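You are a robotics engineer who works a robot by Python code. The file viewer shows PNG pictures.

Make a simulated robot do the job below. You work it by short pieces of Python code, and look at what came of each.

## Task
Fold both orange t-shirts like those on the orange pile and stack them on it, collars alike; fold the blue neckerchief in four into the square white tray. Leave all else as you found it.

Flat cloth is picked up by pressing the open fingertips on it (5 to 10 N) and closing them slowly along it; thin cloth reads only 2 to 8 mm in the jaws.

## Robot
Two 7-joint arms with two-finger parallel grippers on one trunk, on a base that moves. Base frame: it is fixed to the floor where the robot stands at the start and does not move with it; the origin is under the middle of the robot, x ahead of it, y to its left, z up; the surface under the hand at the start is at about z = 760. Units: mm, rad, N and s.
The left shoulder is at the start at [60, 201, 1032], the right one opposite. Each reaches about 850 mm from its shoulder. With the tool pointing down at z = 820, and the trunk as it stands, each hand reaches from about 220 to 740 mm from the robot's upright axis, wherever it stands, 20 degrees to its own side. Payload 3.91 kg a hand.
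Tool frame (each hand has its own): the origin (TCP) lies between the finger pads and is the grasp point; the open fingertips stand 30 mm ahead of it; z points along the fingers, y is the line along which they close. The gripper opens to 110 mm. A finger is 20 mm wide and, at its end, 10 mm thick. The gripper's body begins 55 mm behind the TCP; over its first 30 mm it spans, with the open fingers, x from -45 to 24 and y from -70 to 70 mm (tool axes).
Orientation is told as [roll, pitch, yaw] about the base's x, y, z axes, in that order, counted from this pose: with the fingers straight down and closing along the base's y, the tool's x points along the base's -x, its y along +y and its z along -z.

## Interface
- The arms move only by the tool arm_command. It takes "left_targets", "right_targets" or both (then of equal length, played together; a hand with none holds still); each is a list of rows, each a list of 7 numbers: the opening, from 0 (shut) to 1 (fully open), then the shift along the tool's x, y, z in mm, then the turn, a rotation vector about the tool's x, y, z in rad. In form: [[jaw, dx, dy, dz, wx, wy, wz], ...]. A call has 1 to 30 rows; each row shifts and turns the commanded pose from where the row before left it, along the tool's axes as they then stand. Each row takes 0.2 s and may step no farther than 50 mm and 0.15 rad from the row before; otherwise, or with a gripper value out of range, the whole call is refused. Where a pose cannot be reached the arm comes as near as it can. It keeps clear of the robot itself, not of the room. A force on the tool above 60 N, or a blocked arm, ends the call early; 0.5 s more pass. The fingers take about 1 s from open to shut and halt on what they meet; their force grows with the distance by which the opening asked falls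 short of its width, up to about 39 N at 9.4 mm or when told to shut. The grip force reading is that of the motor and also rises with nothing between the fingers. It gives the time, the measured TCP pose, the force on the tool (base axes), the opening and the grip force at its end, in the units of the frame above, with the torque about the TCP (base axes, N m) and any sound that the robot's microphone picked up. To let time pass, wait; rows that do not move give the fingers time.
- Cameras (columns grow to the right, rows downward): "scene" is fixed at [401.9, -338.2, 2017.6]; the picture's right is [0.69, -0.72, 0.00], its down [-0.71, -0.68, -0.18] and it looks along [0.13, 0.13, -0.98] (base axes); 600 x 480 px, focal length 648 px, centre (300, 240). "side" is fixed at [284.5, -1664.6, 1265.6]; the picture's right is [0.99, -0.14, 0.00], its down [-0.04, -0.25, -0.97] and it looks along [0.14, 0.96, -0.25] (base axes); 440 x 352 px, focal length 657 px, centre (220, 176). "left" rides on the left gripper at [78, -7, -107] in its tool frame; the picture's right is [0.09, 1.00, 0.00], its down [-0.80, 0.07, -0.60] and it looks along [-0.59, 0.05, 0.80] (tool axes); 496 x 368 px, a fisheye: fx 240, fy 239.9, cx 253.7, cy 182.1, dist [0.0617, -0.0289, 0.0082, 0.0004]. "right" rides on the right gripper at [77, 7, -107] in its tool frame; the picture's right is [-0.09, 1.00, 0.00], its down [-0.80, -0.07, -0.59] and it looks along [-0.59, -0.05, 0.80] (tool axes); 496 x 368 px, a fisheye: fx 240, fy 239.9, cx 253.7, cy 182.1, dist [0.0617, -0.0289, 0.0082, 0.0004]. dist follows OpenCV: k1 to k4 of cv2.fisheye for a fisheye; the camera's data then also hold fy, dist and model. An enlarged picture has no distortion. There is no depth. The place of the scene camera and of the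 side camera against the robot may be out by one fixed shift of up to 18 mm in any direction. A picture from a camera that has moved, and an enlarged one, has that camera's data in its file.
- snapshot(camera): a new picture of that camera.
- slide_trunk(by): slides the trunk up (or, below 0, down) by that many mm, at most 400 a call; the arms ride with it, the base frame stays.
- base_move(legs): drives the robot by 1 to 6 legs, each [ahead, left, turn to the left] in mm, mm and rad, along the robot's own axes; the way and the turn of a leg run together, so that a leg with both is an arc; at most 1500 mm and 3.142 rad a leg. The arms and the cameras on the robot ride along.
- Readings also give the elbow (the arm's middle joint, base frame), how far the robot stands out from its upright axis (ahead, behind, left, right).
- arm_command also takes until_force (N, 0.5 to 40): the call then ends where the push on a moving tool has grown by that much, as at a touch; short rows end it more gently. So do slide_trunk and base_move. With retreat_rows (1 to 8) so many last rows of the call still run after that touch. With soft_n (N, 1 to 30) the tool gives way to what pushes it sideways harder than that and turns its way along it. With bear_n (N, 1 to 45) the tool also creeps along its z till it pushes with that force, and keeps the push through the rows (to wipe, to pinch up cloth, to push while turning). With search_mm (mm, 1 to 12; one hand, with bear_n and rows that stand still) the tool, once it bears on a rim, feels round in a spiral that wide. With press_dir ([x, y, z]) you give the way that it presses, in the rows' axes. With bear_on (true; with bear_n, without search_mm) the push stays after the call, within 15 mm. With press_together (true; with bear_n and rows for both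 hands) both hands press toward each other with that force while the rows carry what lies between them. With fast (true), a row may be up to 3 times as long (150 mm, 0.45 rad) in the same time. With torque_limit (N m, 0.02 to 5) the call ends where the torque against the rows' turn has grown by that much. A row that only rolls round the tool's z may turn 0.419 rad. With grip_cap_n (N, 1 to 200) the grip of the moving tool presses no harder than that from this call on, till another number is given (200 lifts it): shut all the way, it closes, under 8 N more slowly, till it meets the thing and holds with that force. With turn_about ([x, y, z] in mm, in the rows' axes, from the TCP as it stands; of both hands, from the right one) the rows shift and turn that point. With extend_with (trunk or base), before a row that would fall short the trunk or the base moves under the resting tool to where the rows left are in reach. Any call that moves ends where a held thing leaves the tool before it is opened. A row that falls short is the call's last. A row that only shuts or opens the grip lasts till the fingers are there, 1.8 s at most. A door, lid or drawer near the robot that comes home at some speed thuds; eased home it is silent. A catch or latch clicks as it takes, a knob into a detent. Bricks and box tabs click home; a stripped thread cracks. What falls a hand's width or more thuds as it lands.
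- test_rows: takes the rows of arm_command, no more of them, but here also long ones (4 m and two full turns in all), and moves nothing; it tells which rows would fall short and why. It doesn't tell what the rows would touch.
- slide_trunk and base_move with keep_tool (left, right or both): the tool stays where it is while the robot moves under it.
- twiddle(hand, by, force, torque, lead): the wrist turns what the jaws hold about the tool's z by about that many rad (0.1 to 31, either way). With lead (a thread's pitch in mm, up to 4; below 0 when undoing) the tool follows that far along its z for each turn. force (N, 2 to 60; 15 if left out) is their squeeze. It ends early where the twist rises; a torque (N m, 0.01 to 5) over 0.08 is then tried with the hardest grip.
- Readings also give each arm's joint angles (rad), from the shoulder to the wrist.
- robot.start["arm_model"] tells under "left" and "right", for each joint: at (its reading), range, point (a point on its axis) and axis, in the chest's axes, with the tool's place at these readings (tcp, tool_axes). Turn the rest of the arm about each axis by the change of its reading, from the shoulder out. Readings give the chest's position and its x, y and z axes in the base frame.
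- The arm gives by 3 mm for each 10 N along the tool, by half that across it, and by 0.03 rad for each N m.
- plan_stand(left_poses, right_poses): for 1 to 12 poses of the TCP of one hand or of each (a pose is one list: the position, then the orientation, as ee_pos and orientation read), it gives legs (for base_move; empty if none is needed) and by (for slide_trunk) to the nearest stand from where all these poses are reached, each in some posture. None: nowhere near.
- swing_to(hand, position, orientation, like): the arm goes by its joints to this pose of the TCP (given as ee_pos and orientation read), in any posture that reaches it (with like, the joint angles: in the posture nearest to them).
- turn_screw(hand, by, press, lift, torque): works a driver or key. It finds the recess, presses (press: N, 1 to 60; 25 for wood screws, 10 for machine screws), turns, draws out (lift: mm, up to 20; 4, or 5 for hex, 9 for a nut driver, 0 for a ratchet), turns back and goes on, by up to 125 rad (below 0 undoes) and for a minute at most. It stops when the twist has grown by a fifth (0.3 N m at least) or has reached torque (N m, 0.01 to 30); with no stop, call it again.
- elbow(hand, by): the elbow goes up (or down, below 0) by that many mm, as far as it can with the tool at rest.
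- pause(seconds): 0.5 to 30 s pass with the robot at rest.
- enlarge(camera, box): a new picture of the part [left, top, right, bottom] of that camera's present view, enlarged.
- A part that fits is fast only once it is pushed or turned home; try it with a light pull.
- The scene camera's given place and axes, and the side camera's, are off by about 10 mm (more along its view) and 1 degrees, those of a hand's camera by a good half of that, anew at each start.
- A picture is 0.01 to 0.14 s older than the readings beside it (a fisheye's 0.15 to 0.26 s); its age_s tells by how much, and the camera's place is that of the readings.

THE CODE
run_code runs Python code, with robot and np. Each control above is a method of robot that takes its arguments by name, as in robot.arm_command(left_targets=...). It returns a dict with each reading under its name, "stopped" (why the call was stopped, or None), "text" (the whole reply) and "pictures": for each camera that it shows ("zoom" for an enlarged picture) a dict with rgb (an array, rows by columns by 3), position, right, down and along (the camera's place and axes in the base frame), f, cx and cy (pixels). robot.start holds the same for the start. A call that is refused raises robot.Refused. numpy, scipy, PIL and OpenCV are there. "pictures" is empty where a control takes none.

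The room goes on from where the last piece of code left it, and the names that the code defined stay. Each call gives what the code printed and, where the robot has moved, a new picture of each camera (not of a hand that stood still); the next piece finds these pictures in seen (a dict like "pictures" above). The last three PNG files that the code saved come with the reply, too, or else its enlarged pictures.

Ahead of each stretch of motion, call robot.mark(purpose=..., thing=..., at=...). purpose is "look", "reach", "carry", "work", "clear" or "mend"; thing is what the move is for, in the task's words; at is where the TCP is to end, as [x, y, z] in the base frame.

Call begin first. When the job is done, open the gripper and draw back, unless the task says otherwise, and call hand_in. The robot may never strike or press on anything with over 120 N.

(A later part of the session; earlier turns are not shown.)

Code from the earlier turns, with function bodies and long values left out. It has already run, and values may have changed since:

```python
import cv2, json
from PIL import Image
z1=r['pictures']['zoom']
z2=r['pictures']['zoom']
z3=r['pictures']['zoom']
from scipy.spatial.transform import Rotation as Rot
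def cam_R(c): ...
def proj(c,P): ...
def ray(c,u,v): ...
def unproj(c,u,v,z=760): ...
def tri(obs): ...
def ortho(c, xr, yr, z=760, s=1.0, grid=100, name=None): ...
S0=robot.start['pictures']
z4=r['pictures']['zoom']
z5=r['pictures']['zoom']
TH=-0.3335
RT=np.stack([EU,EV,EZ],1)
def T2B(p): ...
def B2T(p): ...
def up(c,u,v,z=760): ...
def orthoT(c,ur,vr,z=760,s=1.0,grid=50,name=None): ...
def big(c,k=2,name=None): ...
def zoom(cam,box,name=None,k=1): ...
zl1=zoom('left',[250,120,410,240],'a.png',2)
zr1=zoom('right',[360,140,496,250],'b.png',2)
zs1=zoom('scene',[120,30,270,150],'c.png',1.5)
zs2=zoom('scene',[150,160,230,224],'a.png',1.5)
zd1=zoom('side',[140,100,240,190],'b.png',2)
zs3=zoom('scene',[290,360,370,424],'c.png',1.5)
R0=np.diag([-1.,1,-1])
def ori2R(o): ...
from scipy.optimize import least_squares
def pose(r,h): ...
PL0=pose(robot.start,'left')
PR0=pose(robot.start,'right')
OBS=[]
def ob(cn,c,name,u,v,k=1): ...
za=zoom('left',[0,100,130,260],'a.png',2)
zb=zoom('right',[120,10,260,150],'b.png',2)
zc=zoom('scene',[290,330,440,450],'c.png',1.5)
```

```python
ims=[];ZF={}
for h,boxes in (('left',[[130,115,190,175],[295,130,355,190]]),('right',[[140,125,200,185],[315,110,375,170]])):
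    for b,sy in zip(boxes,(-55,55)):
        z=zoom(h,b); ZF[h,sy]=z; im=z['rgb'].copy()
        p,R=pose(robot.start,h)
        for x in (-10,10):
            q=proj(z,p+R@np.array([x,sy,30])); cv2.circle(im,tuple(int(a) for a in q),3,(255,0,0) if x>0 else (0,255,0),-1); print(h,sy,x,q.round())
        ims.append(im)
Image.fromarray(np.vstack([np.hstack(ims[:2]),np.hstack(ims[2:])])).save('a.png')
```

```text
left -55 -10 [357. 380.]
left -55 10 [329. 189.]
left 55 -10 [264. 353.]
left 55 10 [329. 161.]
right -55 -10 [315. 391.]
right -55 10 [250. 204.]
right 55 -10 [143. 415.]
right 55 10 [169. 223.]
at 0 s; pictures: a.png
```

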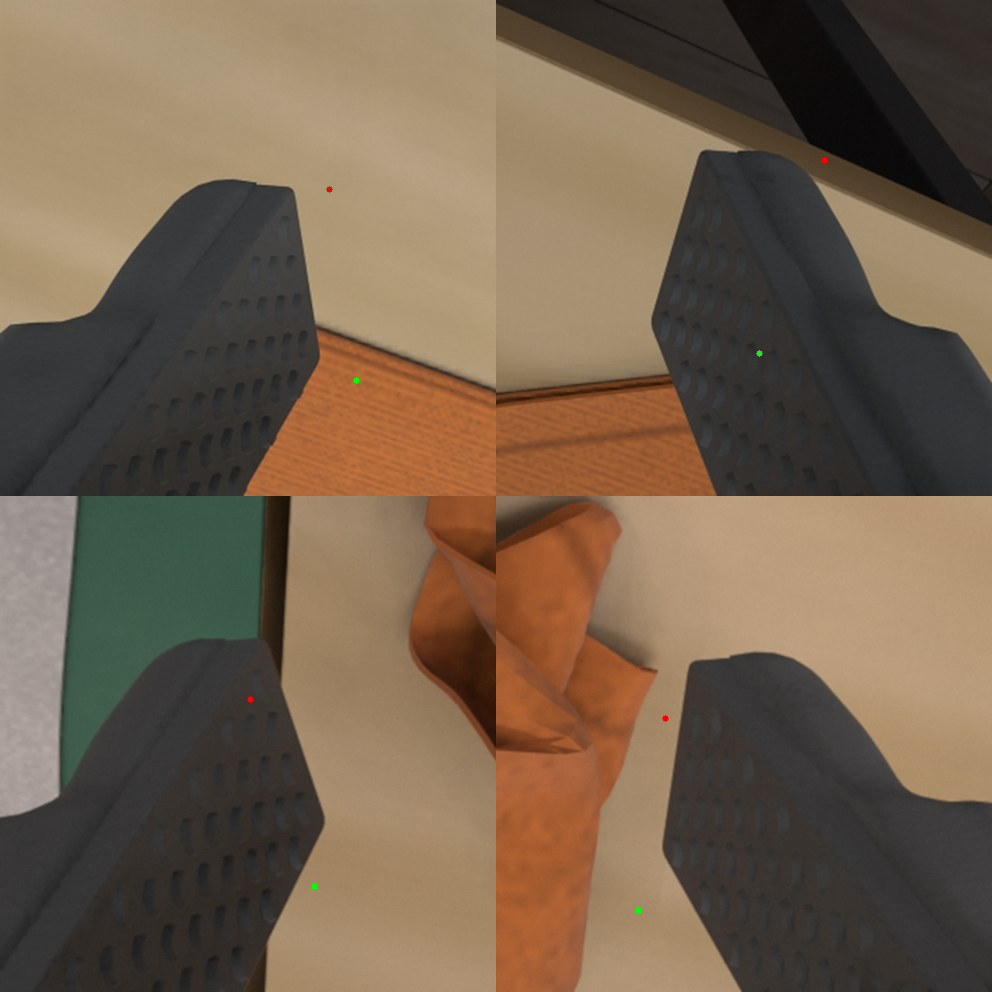

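```python
ob('left',za,'nk',632,435,2);ob('scene',z3,'nk',349,212);ob('side',z4,'nk',197,196)
ob('left',za,'d1',430,636,2);ob('scene',z1,'d1',291,218);ob('side',z5,'d1',184,201)
ob('left',za,'d2',408,689,2);ob('scene',z1,'d2',382,214);ob('side',z5,'d2',291,228)
ob('right',zb,'tNR',534,283,2)
ob('right',ZF['right',55],'cr',161,175);ob('scene',zc,'cr',95,76,1.5)
ob('scene',z2,'hemF',564,310);ob('side',z5,'hemF',260,69)
OBS.pop();OBS.pop()
ob('scene',z2,'pitF',446,90);ob('side',z4,'pitF',353,112)
OBS.pop();OBS.pop();OBS.pop();OBS.pop()
KNOWN=[] # cam, dict, world point fn(w), u,v
def kn(cn,c,PR,loc,u,v,k=1,sg=2.): KNOWN.append((cn,c,PR,np.array(loc,float),(u+0.5)/k-0.5,(v+0.5)/k-0.5,sg))
for cn,PR,pts in (('left',PL0,[(-55,1,292,187),(-55,-1,319,355),(55,1,208,151),(55,-1,156,322)]),('right',PR0,[(-55,1,264,144),(-55,-1,324,325),(55,1,194,166),(55,-1,167,351)])):
    for sy,sx,u,v in pts: kn(cn,ZF[cn,sy],PR,[9.5*sx,sy,30],u,v,1,5)
kn('side',zd1,PR0,[10,-62,30],341,627,2,3);kn('side',zd1,PR0,[-10,-62,30],430,627,2,3);kn('side',zd1,PR0,[9.5,55,30],308,511,2,3)
kn('scene',zs2,PL0,[0,-63,30],522,638,1.5,6)
CN=['scene','side','left','right']
def corr(cn,c,x):
    i=CN.index(cn); d=x[6*i:6*i+6]; R=cam_R(c); c=dict(c)
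    c['position']=c['position']+d[:3]@R+(x[24:27] if i<2 else 0)
    R2=Rot.from_rotvec(d[3:]).as_matrix().T@R
    c['right'],c['down'],c['along']=R2; return c
ONT={'pit':3,'tNL':0,'tNR':0,'hemN':2.5,'cuf':4,'tip':4}
LINES=[] # (cam,dict,u,v,'near'/'right')
for u,v in [(93,139),(370,716)]: LINES.append(('scene',zs1,u/1.5,v/1.5,'near'))
LINES+= [('scene',zc,2/1.5,262/1.5,'near'),('scene',zc,122/1.5,510/1.5,'near'),('scene',zc,562/1.5,629/1.5,'right'),('scene',zc,898/1.5,456/1.5,'right'),('scene',z1,262,478,'right'),('scene',z1,598,302,'right'),
 ('right',zb,500/2,950/2,'right'),('right',zb,990/2,418/2,'near'),('right',zr1,990/2,264/2,'near'),('left',zl1,0,129/2,'near'),('left',za,2/2,207/2,'right'),('side',zd1,662/2,702/2,'near'),('side',z4,2,257,'right'),('side',z4,208,274,'right')]
ZT_PRIOR=[760,10]
def fit():
    global X,PTS,ZT
    names=sorted(set(o[2] for o in OBS))
    x0=np.zeros(28+3*len(names)); x0[27]=755
    for i,n in enumerate(names):
        o=[(c,u,v) for cn,c,nn,u,v in OBS if nn==n]
        x0[28+3*i:31+3*i]=tri(o)[0] if len(o)>1 else unproj(*o[0])
    def res(x):
        P={n:x[28+3*i:31+3*i] for i,n in enumerate(names)}; r=[]
        for i in range(4):
            s=np.array([7,7,15,.012,.012,.012]) if i<2 else np.array([4,4,8,.007,.007,.007]); r+=list(x[6*i:6*i+6]/s)
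        r+=list(x[24:27]/9); r.append((x[27]-ZT_PRIOR[0])/ZT_PRIOR[1])
        for cn,c,n,u,v in OBS:
            sg=max(1.2,c['f']/np.linalg.norm(P[n]-c['position'])*0.9); r+=list((proj(corr(cn,c,x),P[n])-[u,v])/sg)
        for cn,c,PR,loc,u,v,sg in KNOWN: r+=list((proj(corr(cn,c,x),PR[0]+PR[1]@loc)-[u,v])/sg)
        for n,h in ONT.items(): r.append((P[n][2]-x[27]-h)/(1.5 if h else 0.3))
        e=P['tNL']-P['tNR']; e/=np.linalg.norm(e); n_=np.array([e[1],-e[0],0])
        for cn,c,u,v,w in LINES:
            q=unproj(corr(cn,c,x),u,v,x[27])-P['tNR']; r.append((q@n_ if w=='near' else q@e)/(1.5 if cn!='side' or w=='near' else 4))
        return np.array(r)
    s=least_squares(res,x0,x_scale='jac',loss='soft_l1'); X=s.x; ZT=X[27]
    PTS={n:X[28+3*i:31+3*i] for i,n in enumerate(names)}
    C=np.sqrt(np.diag(np.linalg.inv(s.jac.T@s.jac)))
    for i in range(4): print(CN[i],X[6*i:6*i+3].round(1),np.degrees(X[6*i+3:6*i+6]).round(2))
    print('shift',X[24:27].round(1),'ZT',ZT.round(1),C[27].round(1))
    for i,n in enumerate(names): print(n,B2T(PTS[n]).round(1),C[28+3*i:31+3*i].round(1))
    print(np.round(s.fun[28:],1))
fit()
```

```text
scene [-4.3 -2.6  4.7] [-0.99  0.58 -0.48]
side [ 1.   1.7 -5.6] [ 0.32  0.07 -0.26]
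left [  6.3   2.6 -10.3] [-0.11  0.33  0.05]
right [-1.1  5.3  1.6] [-0.05 -0.16 -0.09]
shift [ 0.1  5.4 -3.2] ZT 756.6 2.1
cuf [561.5 282.4 760.8] [2.2 1.7 2.4]
d1 [ 868.5 -250.5  794. ] [2.3 2.  2.7]
d2 [ 924.9 -274.8  792.2] [2.6 2.2 3. ]
hemN [597.6  35.7 759.3] [1.8 1.4 2.2]
nk [ 715.4 -165.6  760. ] [1.9 1.5 2.4]
pit [596.4 297.3 759.7] [2.4 1.7 2.4]
tNL [468.4 506.7 756.6] [2.5 3.2 2.2]
tNR [ 462.5 -393.4  756.6] [1.2 1.3 2.2]
tip [505.6 373.4 759.6] [2.3 2.5 2.4]
[-0.3  0.3 -0.  -0.5 -0.2 -0.2  0.6 -0.  -0.3  0.6 -0.1  0.5  0.1  0.2
 -0.   0.2 -0.1  0.   0.5  0.1  0.4  0.1 -0.1  1.   0.2 -0.  -0.1 -0.4
 -0.1 -0.1 -0.3  0.1  0.7 -0.1  0.9  0.5  0.5  0.7 -0.5 -0.2 -0.3 -0.5
 -0.2 -0.3  0.2 -0.   0.3 -0.1  0.2 -0.3  0.1  0.3 -0.3 -0.2 -0.1  0.1
 -0.1 -0.   0.1  0.4 -0.1 -0.6 -0.1  0.3  0.3  0.1 -0.4 -0.3  0.1  0.2
 -1.8 -1.   0.1 -0.   0.   0.2  0.1 -0.6  0.1 -0.4 -0.3 -0.4 -0.1 -0.5
 -0.   0.2  0.2 -0.2  0.4  0.8  0.5 -0.3 -0.2  0.7]
at 0 s; pictures: none, as the robot has not moved
```

```python
def C(cn,c=None):
    if c is None: c=robot.snapshot(camera=cn)['pictures'][cn]
    return corr(cn,c,X)
def Z(cam,box,name=None,k=1): return corr(cam,zoom(cam,box,name,k),X)
def mosaic(ur,vr,z=None,s=1.5,grid=50,name=None,cam='scene',tile=220):
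    # sharp top view from several enlarged pictures of a fixed camera
    z=ZT+3 if z is None else z
    c0=corr(cam,S0[cam],X); H,W=S0[cam]['rgb'].shape[:2]
    xs=np.arange(ur[1],ur[0],-1/s); ys=np.arange(vr[1],vr[0],-1/s)
    Xg,Yg=np.meshgrid(xs,ys,indexing='ij'); P=T2B(np.stack([Xg,Yg,np.full_like(Xg,z)],-1)); uv=proj(c0,P)
    u0,v0=np.maximum(uv.reshape(-1,2).min(0),0);u1,v1=np.minimum(uv.reshape(-1,2).max(0),[W,H])
    nu=int(np.ceil((u1-u0)/tile));nv=int(np.ceil((v1-v0)/(tile*.8))); out=np.zeros(Xg.shape+(3,),np.uint8)
    for i in range(nu):
        for j in range(nv):
            b=[u0+(u1-u0)*i/nu,v0+(v1-v0)*j/nv,u0+(u1-u0)*(i+1)/nu,v0+(v1-v0)*(j+1)/nv]
            m=(uv[...,0]>=b[0]-.5)&(uv[...,0]<=b[2]+.5)&(uv[...,1]>=b[1]-.5)&(uv[...,1]<=b[3]+.5)
            if not m.any(): continue
            c=Z(cam,[max(b[0]-3,0),max(b[1]-3,0),min(b[2]+3,W),min(b[3]+3,H)])
            q=proj(c,P).astype(np.float32); im=cv2.remap(np.ascontiguousarray(c['rgb']),q[...,0],q[...,1],cv2.INTER_CUBIC); out[m]=im[m]
    im=out
    if grid:
        ov=im.copy()
        for x in range(int(np.ceil(ur[0]/grid)*grid),int(ur[1]),grid): r=int((ur[1]-x)*s); cv2.line(ov,(0,r),(im.shape[1],r),(0,255,255),1)
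        for y in range(int(np.ceil(vr[0]/grid)*grid),int(vr[1]),grid): r=int((vr[1]-y)*s); cv2.line(ov,(r,0),(r,im.shape[0]),(0,255,255),1)
        im=cv2.addWeighted(im,0.82,ov,0.18,0)
        for x in range(int(np.ceil(ur[0]/grid)*grid),int(ur[1]),grid): cv2.putText(im,str(x),(2,int((ur[1]-x)*s)-2),0,0.4,(255,255,0),1)
        for y in range(int(np.ceil(vr[0]/grid)*grid),int(vr[1]),grid): cv2.putText(im,str(y),(int((vr[1]-y)*s)+2,12),0,0.4,(255,255,0),1)
    if name: Image.fromarray(im).save(name)
    return im
mosaic((450,1090),(-60,540),name='a.png',s=1.5)
mosaic((750,1090),(-430,60),z=793,name='b.png',s=2)
AM=robot.start['arm_model']
def fk(h,q,full=False):
    m=AM[h]; R=np.eye(3); t=np.zeros(3); pts=[];axs=[]
    for i in range(7):
        a=np.array(m['axis'][i]);a/=np.linalg.norm(a);p=np.array(m['point'][i])
        pts.append(R@p+t);axs.append(R@a)
        Ri=Rot.from_rotvec(a*(q[i]-m['at'][i])).as_matrix(); t=R@(p-Ri@p)+t; R=R@Ri
    P=R@np.array(m['tcp'])+t; Rt=R@np.array(m['tool_axes']).T
    return (P,Rt,np.array(pts),np.array(axs)) if full else (P,Rt)
def ik(h,P,Rt,q0,it=80):
    q=np.array(q0,float); lo,hi=np.array(AM[h]['range']).T; lo=lo+.03;hi=hi-.03
    for k in range(it):
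        p,R,pts,axs=fk(h,q,True); e=np.r_[(P-p)/300,Rot.from_matrix(Rt@R.T).as_rotvec()]
        if np.linalg.norm(e)<1e-3: break
        J=np.vstack([np.cross(axs,p-pts).T/300,axs.T]); 
        w=np.ones(7)
        for _ in range(2):
            Jw=J*w; dq=w*(Jw.T@np.linalg.solve(Jw@Jw.T+1e-3*np.eye(6),e))
            w=np.where(((q<=lo+1e-6)&(dq<0))|((q>=hi-1e-6)&(dq>0)),0,w)
        dq*=min(1,.3/max(np.abs(dq).max(),1e-9)); q=np.clip(q+dq,lo,hi)
    return q,np.linalg.norm(e[:3])*300,np.linalg.norm(e[3:])
for h in ('left','right'): print(fk(h,robot.start[h+'_joint angles'],True)[2].round())
```

```text
[[  58.  147. -151.]
 [  58.  202.    0.]
 [ 106.  197.   90.]
 [ 217.  185.  298.]
 [ 289.  126.  261.]
 [ 441.    1.  183.]
 [ 442.    1.  113.]]
[[  58. -145. -151.]
 [  58. -200.    0.]
 [  76. -243.   91.]
 [ 118. -342.  302.]
 [ 202. -372.  257.]
 [ 379. -438.  161.]
 [ 379. -438.   91.]]
at 0 s; pictures: a.png, b.png
```

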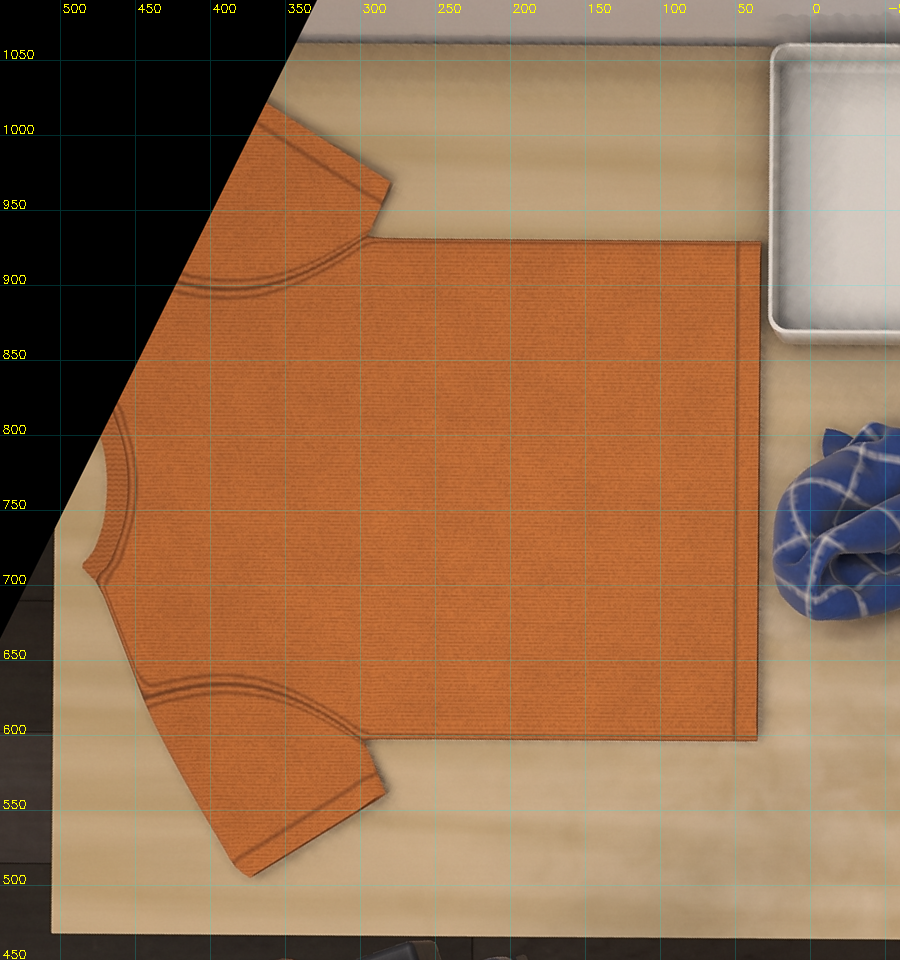

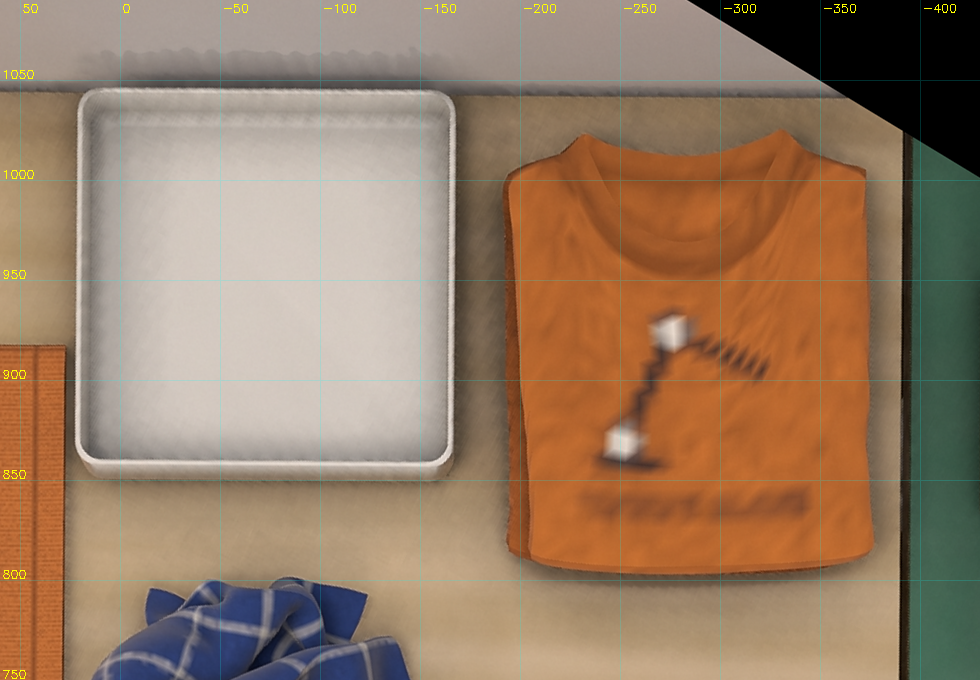

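```python
from scipy.interpolate import CubicSpline, PchipInterpolator
D=np.pi/180
def RTool(yaw,pitch,roll=0):
    return RT@Rot.from_euler('z',yaw*D).as_matrix()@Rot.from_euler('y',-pitch*D).as_matrix()@Rot.from_euler('x',roll*D).as_matrix()@R0
def W2P(w):
    # w = u, v, height of the fingertips' middle over the table, yaw, pitch, roll, gap(mm)
    R=RTool(w[3],w[4],w[5]); tip=T2B([w[0],w[1],ZT+w[2]]); return tip-30*R[:,2],R
def P2W(p,R,gap):
    tip=B2T(p+30*R[:,2]); a=Rot.from_matrix(RT.T@R@R0).as_euler('ZYX')/D
    return np.array([tip[0],tip[1],tip[2]-ZT,a[0],-a[1],a[2],gap])
ST=dict(robot.start); GAP={'left':110.,'right':110.}
def cur(h): return P2W(*pose(ST,h),GAP[h])
def upd(r,show=True):
    global LAST
    LAST=r
    for k,v in r.items():
        if k!='pictures': ST[k]=v
    if show:
        print('t',r['time'],'stopped',r['stopped'],'base',ST['robot x, y, heading'],'chest z',ST['chest position'][2])
        for h in ('left','right'): print(' ',h,cur(h)[:6].round(1),'gap',ST[h+'_finger_gap'],'F',B2T(ST[h+'_wrist_force']).round(1),'grip',ST[h+'_grip_force'],'q',np.round(ST[h+'_joint angles'],2))
        extra=[l for l in r['text'].split('\n') if not any(l.startswith(s) for s in ('time','left_','right_','trunk','robot x','stands','chest'))]
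        if extra: print('  ',extra)
    return r
def path(L=None,R=None,speed=200,rot=0.6,start=None,nmin=2,ease=True):
    ws={h:np.array([(start or {}).get(h,cur(h))]+[list(x) for x in w],float) for h,w in (('left',L),('right',R)) if w is not None}
    n=len(next(iter(ws.values()))); seg=np.zeros(n-1)
    for w in ws.values():
        d=np.diff(w,axis=0); seg=np.maximum(seg,np.maximum(np.linalg.norm(d[:,:3],axis=1)/speed,np.linalg.norm(d[:,3:6],axis=1)*D/rot)); seg=np.maximum(seg,np.abs(d[:,6])/200)
    t=np.r_[0,np.cumsum(np.maximum(seg,0.05))]; f={h:PchipInterpolator(t,w) if n>2 else (lambda s,w=w:w[0]+(w[1]-w[0])*(np.asarray(s)/t[-1])[:,None]) for h,w in ws.items()}
    s=np.linspace(0,t[-1],400); cost=np.zeros(399)
    for h in f:
        w=f[h](s); PP=[W2P(x) for x in w]; dp=np.linalg.norm(np.diff([p for p,_ in PP],axis=0),axis=1); dr=np.array([Rot.from_matrix(PP[i][1].T@PP[i+1][1]).magnitude() for i in range(399)])
        cost=np.maximum(cost,np.maximum(np.maximum(dp/speed,dr/rot),np.abs(np.diff(w[:,6]))/200))
    c=np.r_[0,np.cumsum(cost+1e-7)]; N=max(nmin,int(np.ceil(c[-1]/0.2))+(1 if ease else 0))
    wt=np.ones(N)
    if ease and N>2: wt[0]=wt[-1]=0.5
    si=np.interp(np.r_[0,np.cumsum(wt)]/wt.sum()*c[-1],c,s)
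    return {h:f[h](si) for h in f}
def torows(w):
    PP=[W2P(x) for x in w]; rows=[]
    for i in range(1,len(w)):
        p0,R_=PP[i-1];p1,R1=PP[i]; rows.append([float(np.clip(w[i][6]/110,0,1))]+list(map(float,R_.T@(p1-p0)))+list(map(float,Rot.from_matrix(R_.T@R1).as_rotvec())))
    return rows
def test(L=None,R=None,**k):
    P=path(L,R,**k); n=len(next(iter(P.values())))
    if n>31: idx=np.unique(np.round(np.linspace(0,n-1,31)).astype(int)); P={h:w[idx] for h,w in P.items()}
    r=robot.test_rows(**{h+'_targets':torows(w) for h,w in P.items()}); print(n-1,'rows:',r['text']); return r
def go(L=None,R=None,speed=200,rot=0.6,hold=0,nmin=2,ease=True,show=True,**kw):
    P=path(L,R,speed,rot,nmin=nmin,ease=ease); rows={h:torows(w)+[[float(np.clip(w[-1][6]/110,0,1)),0,0,0,0,0,0]]*hold for h,w in P.items()}
    n=len(next(iter(rows.values()))); k=int(np.ceil(n/30)); m=int(np.ceil(n/k))
    for i in range(0,n,m):
        r=robot.arm_command(**{h+'_targets':x[i:i+m] for h,x in rows.items()},**kw)
        for h in rows: GAP[h]=rows[h][min(i+m,n)-1][0]*110
        upd(r,show and (i+m>=n or bool(r['stopped'])))
        if r['stopped']: break
    return r
def mark(p,thing,w): robot.mark(purpose=p,thing=thing,at=[float(a) for a in W2P(w)[0]])
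def chk(h,ws,base,zc=1032,q=None):
    # base = u, v, heading against the table (deg)
    Rb=RT@Rot.from_euler('z',base[2]*D).as_matrix(); o=T2B([base[0],base[1],zc]); q=np.array(ST[h+'_joint angles']) if q is None else q; out=[]
    for w in ws:
        p,R=W2P(w); q,e1,e2=ik(h,Rb.T@(p-o),Rb.T@R,q); pts=B2T(fk(h,q,True)[2]@Rb.T+o)
        print(h,np.round(w[:6]),'err %.0f %.2f'%(e1,e2),q.round(2),'elbow',pts[3].round(),'wrist',pts[5].round()); out.append(q)
    return out
b=(250,185,0)
chk('left',[[535,364,5,0,25,0],[678,364,140,0,0,0],[815,364,20,0,-20,0],[995,362,5,0,-25,0],[995,362,5,0,0,0],[995,362,5,0,15,0],[715,364,20,0,40,0]],b)
chk('right',[[615,70,5,0,25,0],[740,70,20,0,-20,0],[915,70,5,0,-25,0],[915,70,5,0,0,0],[790,70,20,0,40,0]],b)
zq=Z('side',[0,140,120,240],'a.png',2)
zq2=Z('scene',[0,240,240,480],'b.png',1.5)
```

```text
left [535 364   5   0  25   0] err 22 0.04 [-0.81  1.1  -0.77  2.62 -0.29 -0.7   0.65] elbow [ 516.  234. 1251.] wrist [462. 358. 969.]
left [678 364 140   0   0   0] err 0 0.00 [-0.36  0.47 -0.26  1.88 -0.3   0.87  0.33] elbow [ 452.  440. 1333.] wrist [ 678.  364. 1132.]
left [815 364  20   0 -20   0] err 0 0.00 [-0.1   1.23 -0.2   0.88 -0.14  1.41  0.11] elbow [ 625.  397. 1150.] wrist [895. 364. 997.]
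left [995 362   5   0 -25   0] err 96 0.22 [-0.02  1.61 -0.19  0.06 -0.15  1.7   0.04] elbow [ 646.  378. 1023.] wrist [957. 367. 994.]
left [995 362   5   0   0   0] err 26 0.06 [-0.02  1.6  -0.19  0.06 -0.16  1.42  0.04] elbow [ 646.  377. 1025.] wrist [957. 363. 998.]
left [995 362   5   0  15   0] err 0 0.00 [-0.07  1.41 -0.21  0.52 -0.18  0.97  0.09] elbow [ 641.  386. 1092.] wrist [934. 362. 989.]
left [715 364  20   0  40   0] err 0 0.00 [-0.6   0.99 -0.68  2.3  -0.1  -0.65  0.34] elbow [ 541.  302. 1262.] wrist [564. 364. 957.]
right [615  70   5   0  25   0] err 0 0.00 [-1.13  1.21 -0.89  2.42 -0.6  -0.5   1.24] elbow [ 444.  212. 1243.] wrist [516.  70. 975.]
right [740  70  20   0 -20   0] err 0 0.00 [-0.01  1.09  0.21  1.29 -0.48  1.25  0.48] elbow [ 608.  -66. 1181.] wrist [820.  70. 997.]
right [915  70   5   0 -25   0] err 45 0.10 [-0.06  1.68  1.42  0.06 -1.71  1.84  0.16] elbow [ 644.   15. 1006.] wrist [952.  62. 985.]
right [915  70   5   0   0   0] err 0 0.00 [ 0.21  1.63  1.41  0.67 -1.79  1.59  0.48] elbow [639. -75. 992.] wrist [915.  70. 997.]
right [790  70  20   0  40   0] err 0 0.00 [ 0.74  1.56  1.2   2.01 -2.5   1.4   1.37] elbow [ 557. -231.  958.] wrist [639.  70. 957.]
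at 0 s; pictures: a.png, b.png
```

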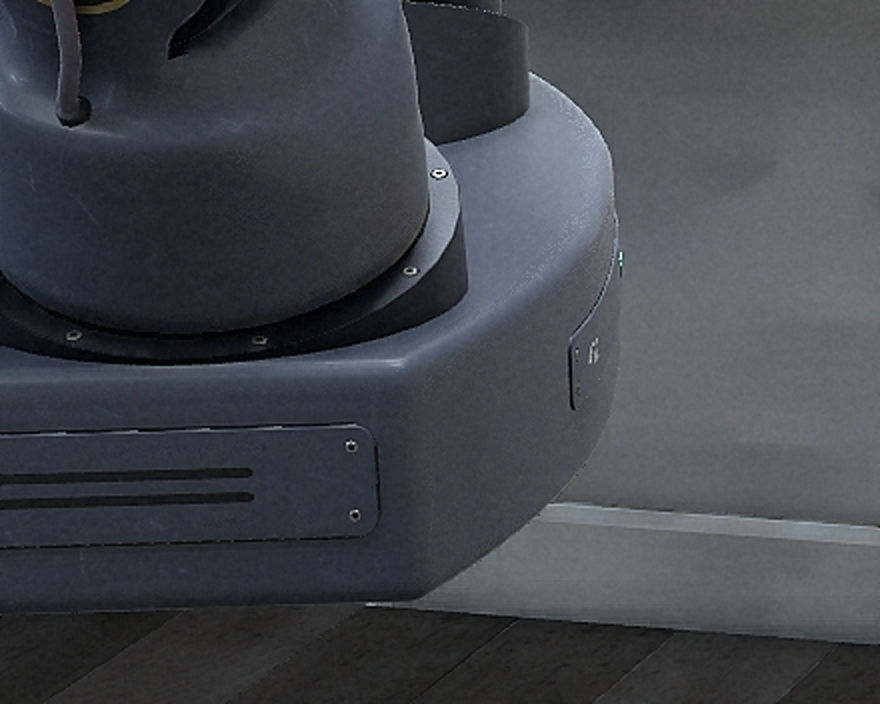

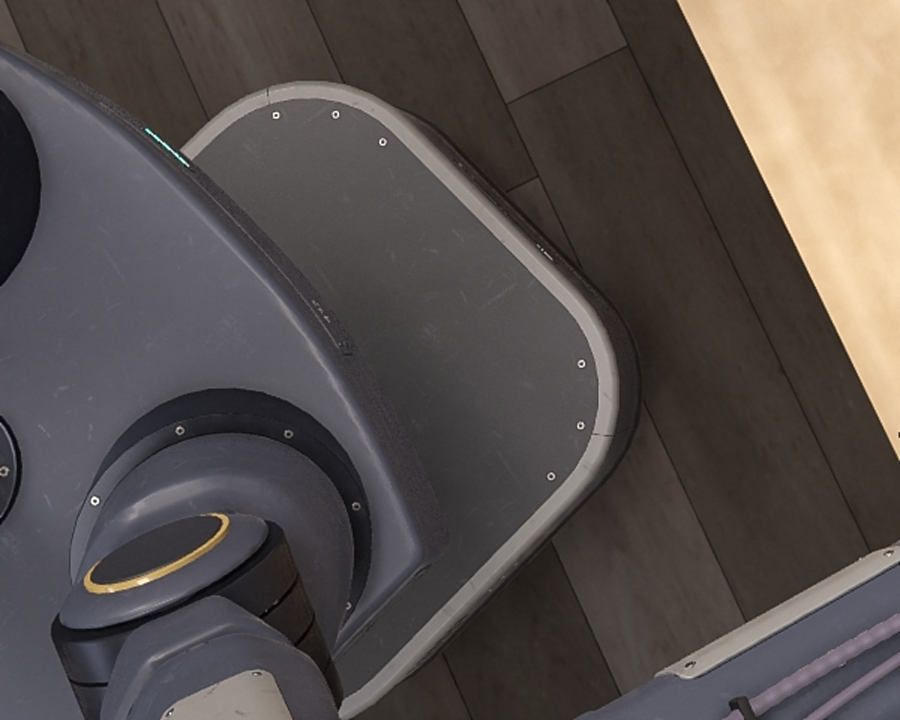

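```python
def baseT():
    x,y,h=ST['robot x, y, heading']; p=B2T([x,y,0]); return np.array([p[0],p[1],(h-TH)/D])
def drive(u,v,hd=0,**kw):
    x,y,h=ST['robot x, y, heading']; t=T2B([u,v,0]); dh=TH+hd*D-h
    d=Rot.from_euler('z',-(h+dh/2)).apply(t-[x,y,0])/np.sinc(dh/2/np.pi)
    r=upd(robot.base_move(legs=[[float(d[0]),float(d[1]),float(dh)]],**kw)); print('baseT',baseT().round(1)); return r
mark('reach','flat orange t-shirt',[680,185,220,0,0,0,110])
drive(232,185)
```

```text
t 2.5 stopped None base [279.7, 98.6, -0.331] chest z 1031.9
  left [ 6.781e+02  1.853e+02  2.217e+02  0.000e+00 -1.000e-01  1.000e-01] gap 110.2 F [ 0.2 -0.2  0. ] grip 0.0 q [-0.64  0.63 -0.09  1.52 -0.26  1.19  0.68]
  right [ 6.167e+02 -2.540e+02  1.988e+02  1.000e-01 -1.000e-01  1.000e-01] gap 110.2 F [-0.  -0.2 -0.2] grip 0.1 q [ 0.46  0.2  -0.03  1.7  -0.34  1.1  -0.35]
baseT [2.320e+02 1.847e+02 1.000e-01]
at 3 s; pictures: scene, right, left, side
```

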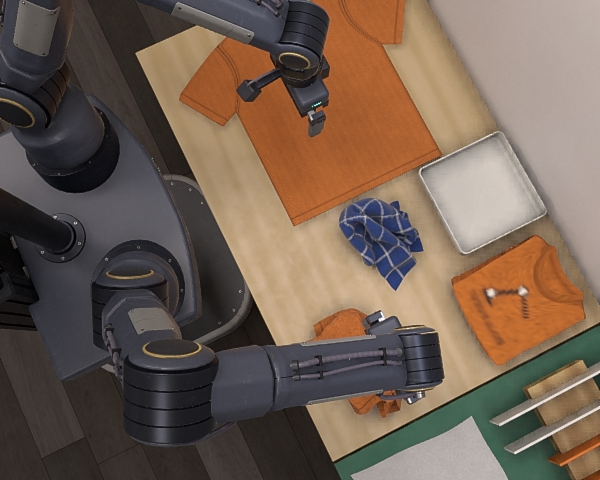

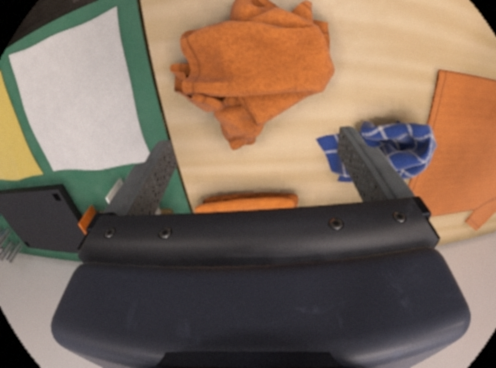

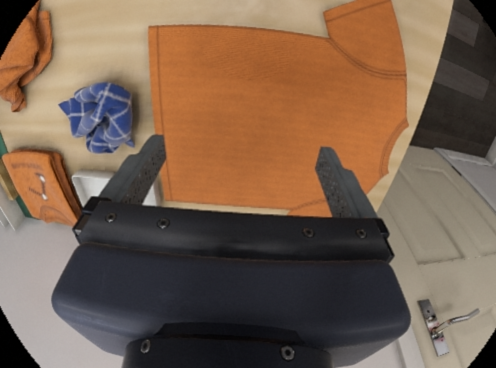

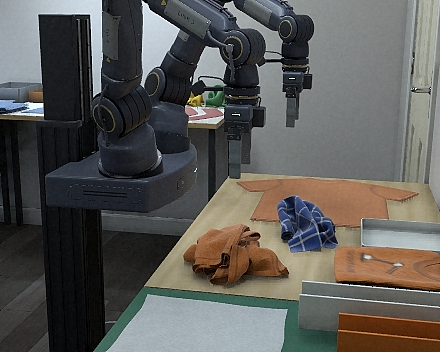

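```python
np.set_printoptions(suppress=True,linewidth=170)
cl=C('left',seen['left']); cr=C('right',seen['right'])
a=orthoT(cl,(450,1090),(-60,540),z=ZT+3,s=1.5,name='a.png')
orthoT(cr,(450,1090),(-420,180),z=ZT+3,s=1.5,name='b.png')
test(L=[[590,320,130,0,4,0,60],[531,364,25,0,8,0,36]],R=[[612,-10,130,0,14,0,60],[610,68,25,0,22,0,36]])
```

```text
11 rows: every row is in reach
at 3 s; pictures: scene, side, a.png, b.png
```

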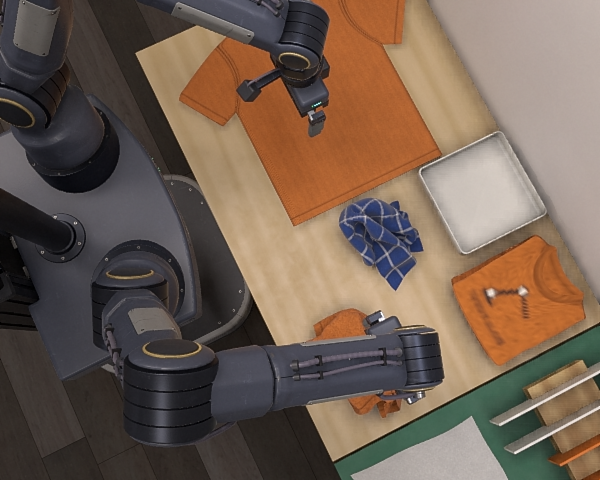

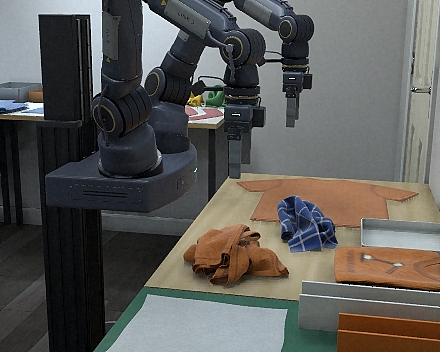

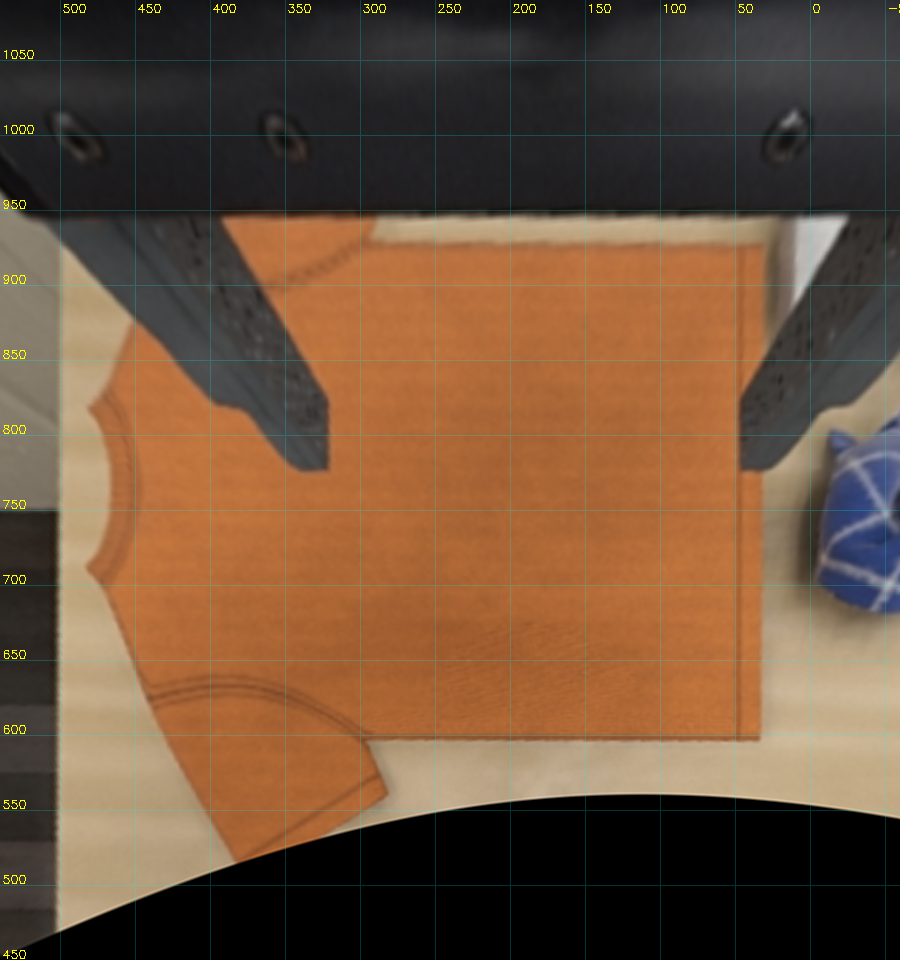

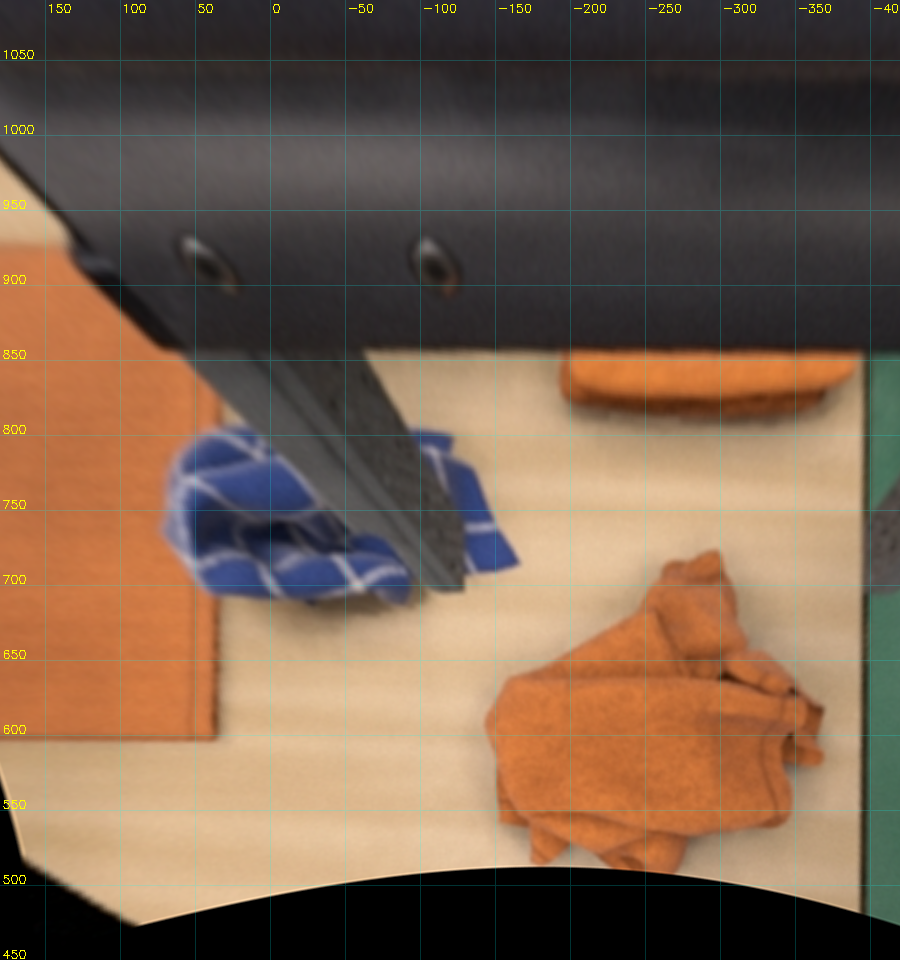

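```python
print(cur('left').round(1),cur('right').round(1),ST['time'])
CRa=Z('right',[160,0,345,160])
mark('reach','flat orange t-shirt: near sleeve and hem corner',[531,363,5,0,8,0,36])
go(L=[[590,320,130,0,4,0,60],[531,363,16,0,8,0,36]],R=[[612,-10,130,0,14,0,60],[611,64,18,0,22,0,36]],speed=230)
```

```text
[678.1 185.3 221.7   0.   -0.1   0.1 110. ] [ 616.7 -254.   198.8    0.1   -0.1    0.1  110. ] 2.5
t 5.5 stopped None base [279.5, 98.6, -0.331] chest z 1031.7
  left [531.4 363.7  15.7   0.    8.   -0. ] gap 35.7 F [ 0.1 -0.2  0. ] grip 0.1 q [-0.67  0.74 -0.67  2.5  -0.77 -0.09  0.9 ]
  right [611.2  64.7  18.4   0.   22.   -0.1] gap 36.0 F [-0.4  0.1  0. ] grip 0.1 q [-0.24  0.75  0.04  2.37 -2.11  0.52  2.3 ]
   ["left joints allow a turn about the tool's z of: [4.712, -4.363]", "right joints allow a turn about the tool's z of: [1.745, -6.109]"]
at 6 s; pictures: scene, right, left, side, 034_zoom.png
```

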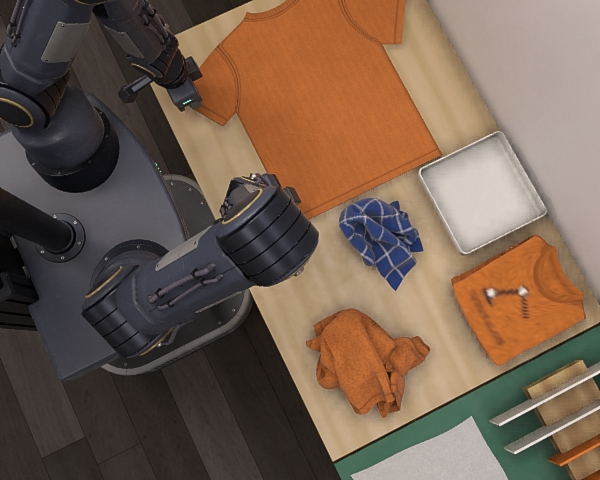

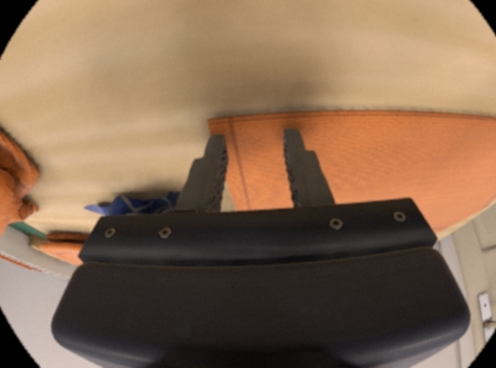

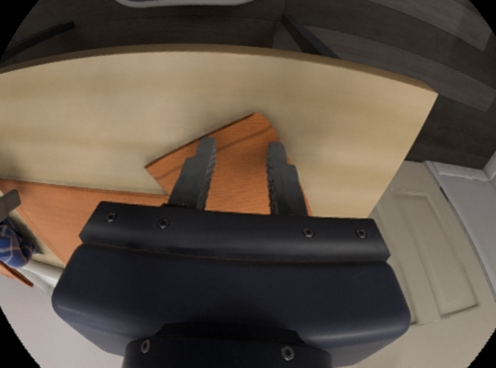

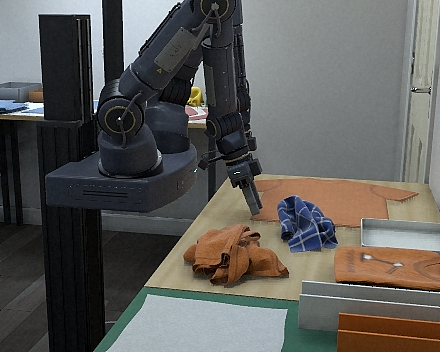

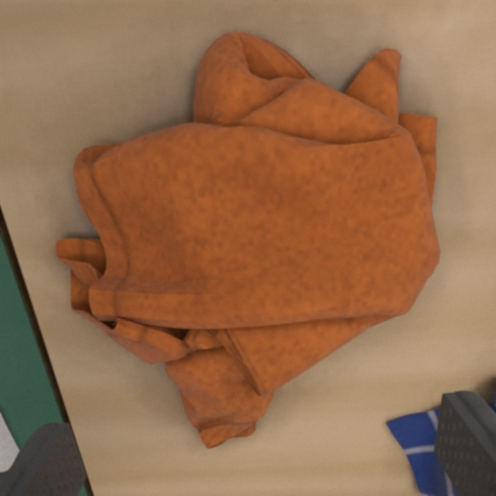

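```python
go(L=[[532,363,5.5,0,8,0,36]],R=[[612,64,7.5,0,22,0,36]],speed=60)
j=36/110
r=upd(robot.arm_command(left_targets=[[j,0,0,0,0,0,0]]*4,right_targets=[[j,0,0,0,0,0,0]]*4,bear_n=7))
```

```text
t 6.3 stopped None base [279.6, 98.6, -0.333] chest z 1032.0
  left [531.7 363.1   6.8   0.    8.1  -0.1] gap 35.7 F [0.8 0.6 8.1] grip 0.1 q [-0.67  0.79 -0.68  2.49 -0.75 -0.14  0.89]
  right [611.5  63.9   8.9   0.1  22.1  -0.2] gap 36.0 F [-0.6 -1.4  6.3] grip 0.3 q [-0.21  0.78  0.05  2.37 -2.17  0.55  2.34]
   ["left joints allow a turn about the tool's z of: [4.712, -4.189]", "right joints allow a turn about the tool's z of: [1.745, -6.109]"]
t 7.5 stopped None base [279.6, 98.6, -0.331] chest z 1031.8
  left [531.6 363.3   6.9   0.    8.1  -0.2] gap 35.7 F [ 0.5 -0.7  5.9] grip 0.2 q [-0.66  0.79 -0.68  2.49 -0.75 -0.14  0.89]
  right [611.6  63.7   8.9   0.   22.   -0.2] gap 36.0 F [-1.5 -0.5  6.8] grip 0.1 q [-0.21  0.78  0.05  2.36 -2.17  0.55  2.34]
   ["left joints allow a turn about the tool's z of: [4.712, -4.189]", "right joints allow a turn about the tool's z of: [1.745, -6.109]"]
at 7 s; pictures: scene, right, left, side
```

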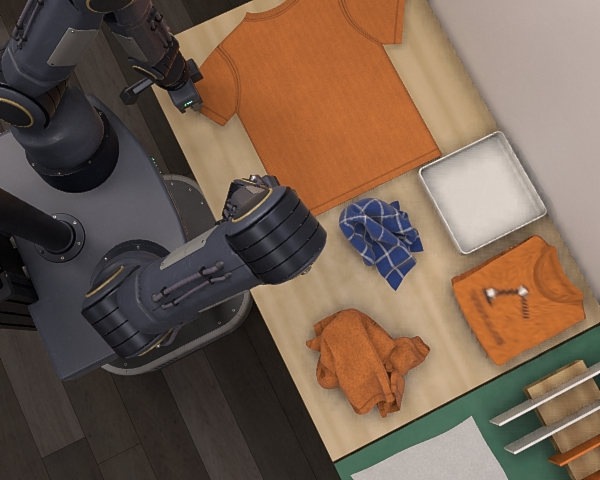

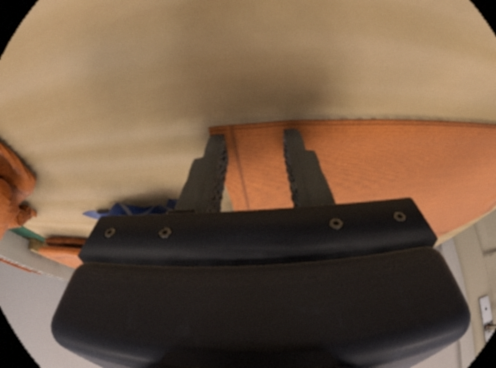

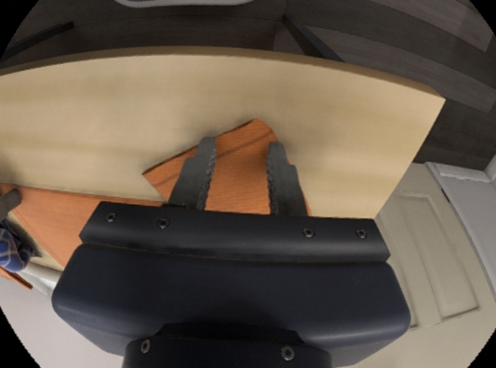

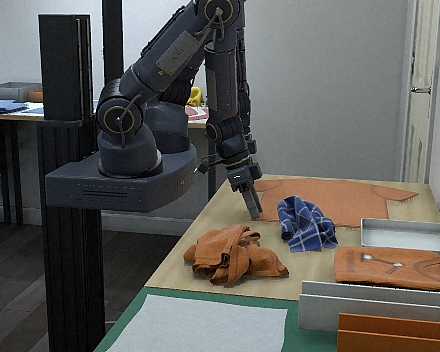

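```python
def pinch(hs=('left','right'),n=7,steps=6,pre=0,**kw):
    rows={}
    for h in hs:
        g=GAP[h]; rows[h+'_targets']=[[g/110,0,0,0,0,0,0]]*pre+[[float(x/110),0,0,0,0,0,0] for x in np.linspace(g,0,steps+1)[1:]]+[[0,0,0,0,0,0,0]]
    r=robot.arm_command(**rows,bear_n=n,**kw)
    for h in hs: GAP[h]=0.
    return upd(r)
def hz(name='h.png',box=(170,70,340,230),hs=('left','right')):
    Image.fromarray(np.hstack([zoom(h,box)['rgb'] for h in hs])).save(name)
mark('work','flat orange t-shirt: pinch near side',[531,363,6,0,8,0,0])
pinch()
hz()
```

```text
t 16.0 stopped None base [279.6, 98.6, -0.331] chest z 1031.7
  left [531.8 362.3   6.8   0.1   8.1  -0.2] gap 3.1 F [ 0.6 -0.9  8. ] grip 39.0 q [-0.67  0.79 -0.68  2.49 -0.74 -0.14  0.89]
  right [611.9  64.2   8.9   0.2  22.1  -0. ] gap 3.4 F [-1.4  0.8  9.6] grip 35.9 q [-0.2   0.78  0.06  2.37 -2.17  0.55  2.34]
   ["left joints allow a turn about the tool's z of: [4.712, -4.189]", "right joints allow a turn about the tool's z of: [1.745, -6.109]"]
at 16 s; pictures: scene, right, left, side, h.png
```

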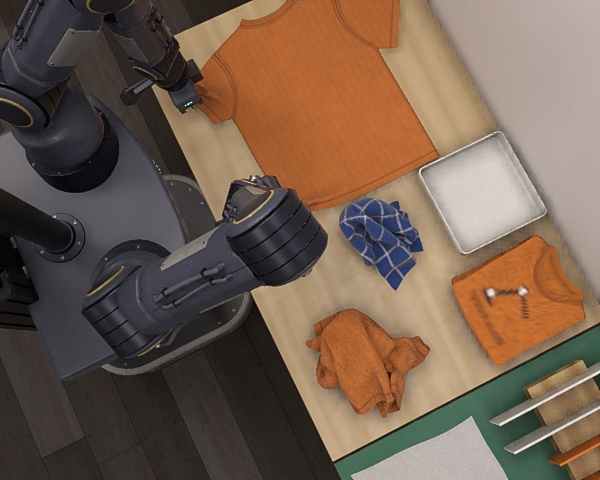

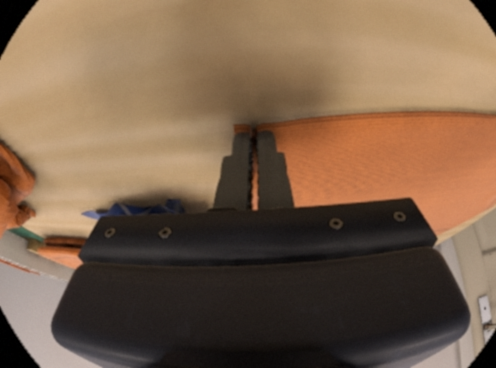

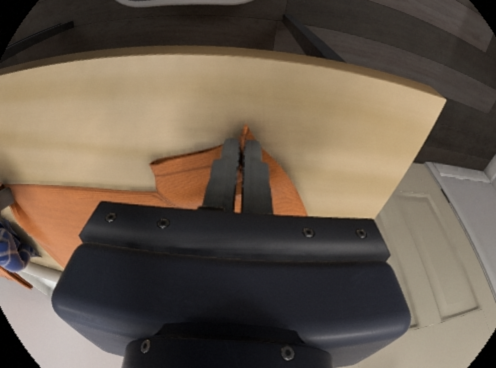

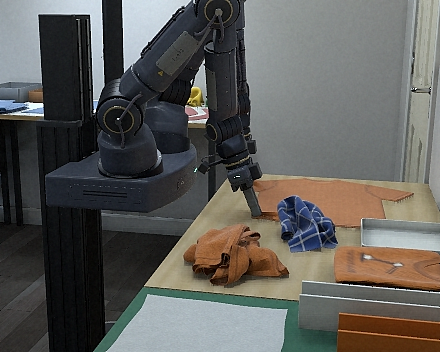

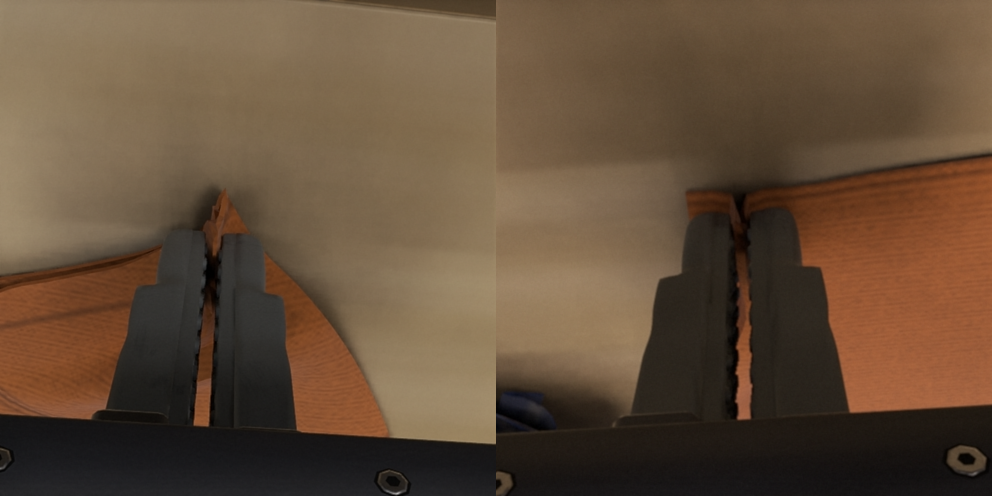

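```python
ZC=762
mosaic((450,1090),(-60,540),z=ZC,name='a.png',s=1.5);
```

```text
at 16 s; pictures: a.png
```

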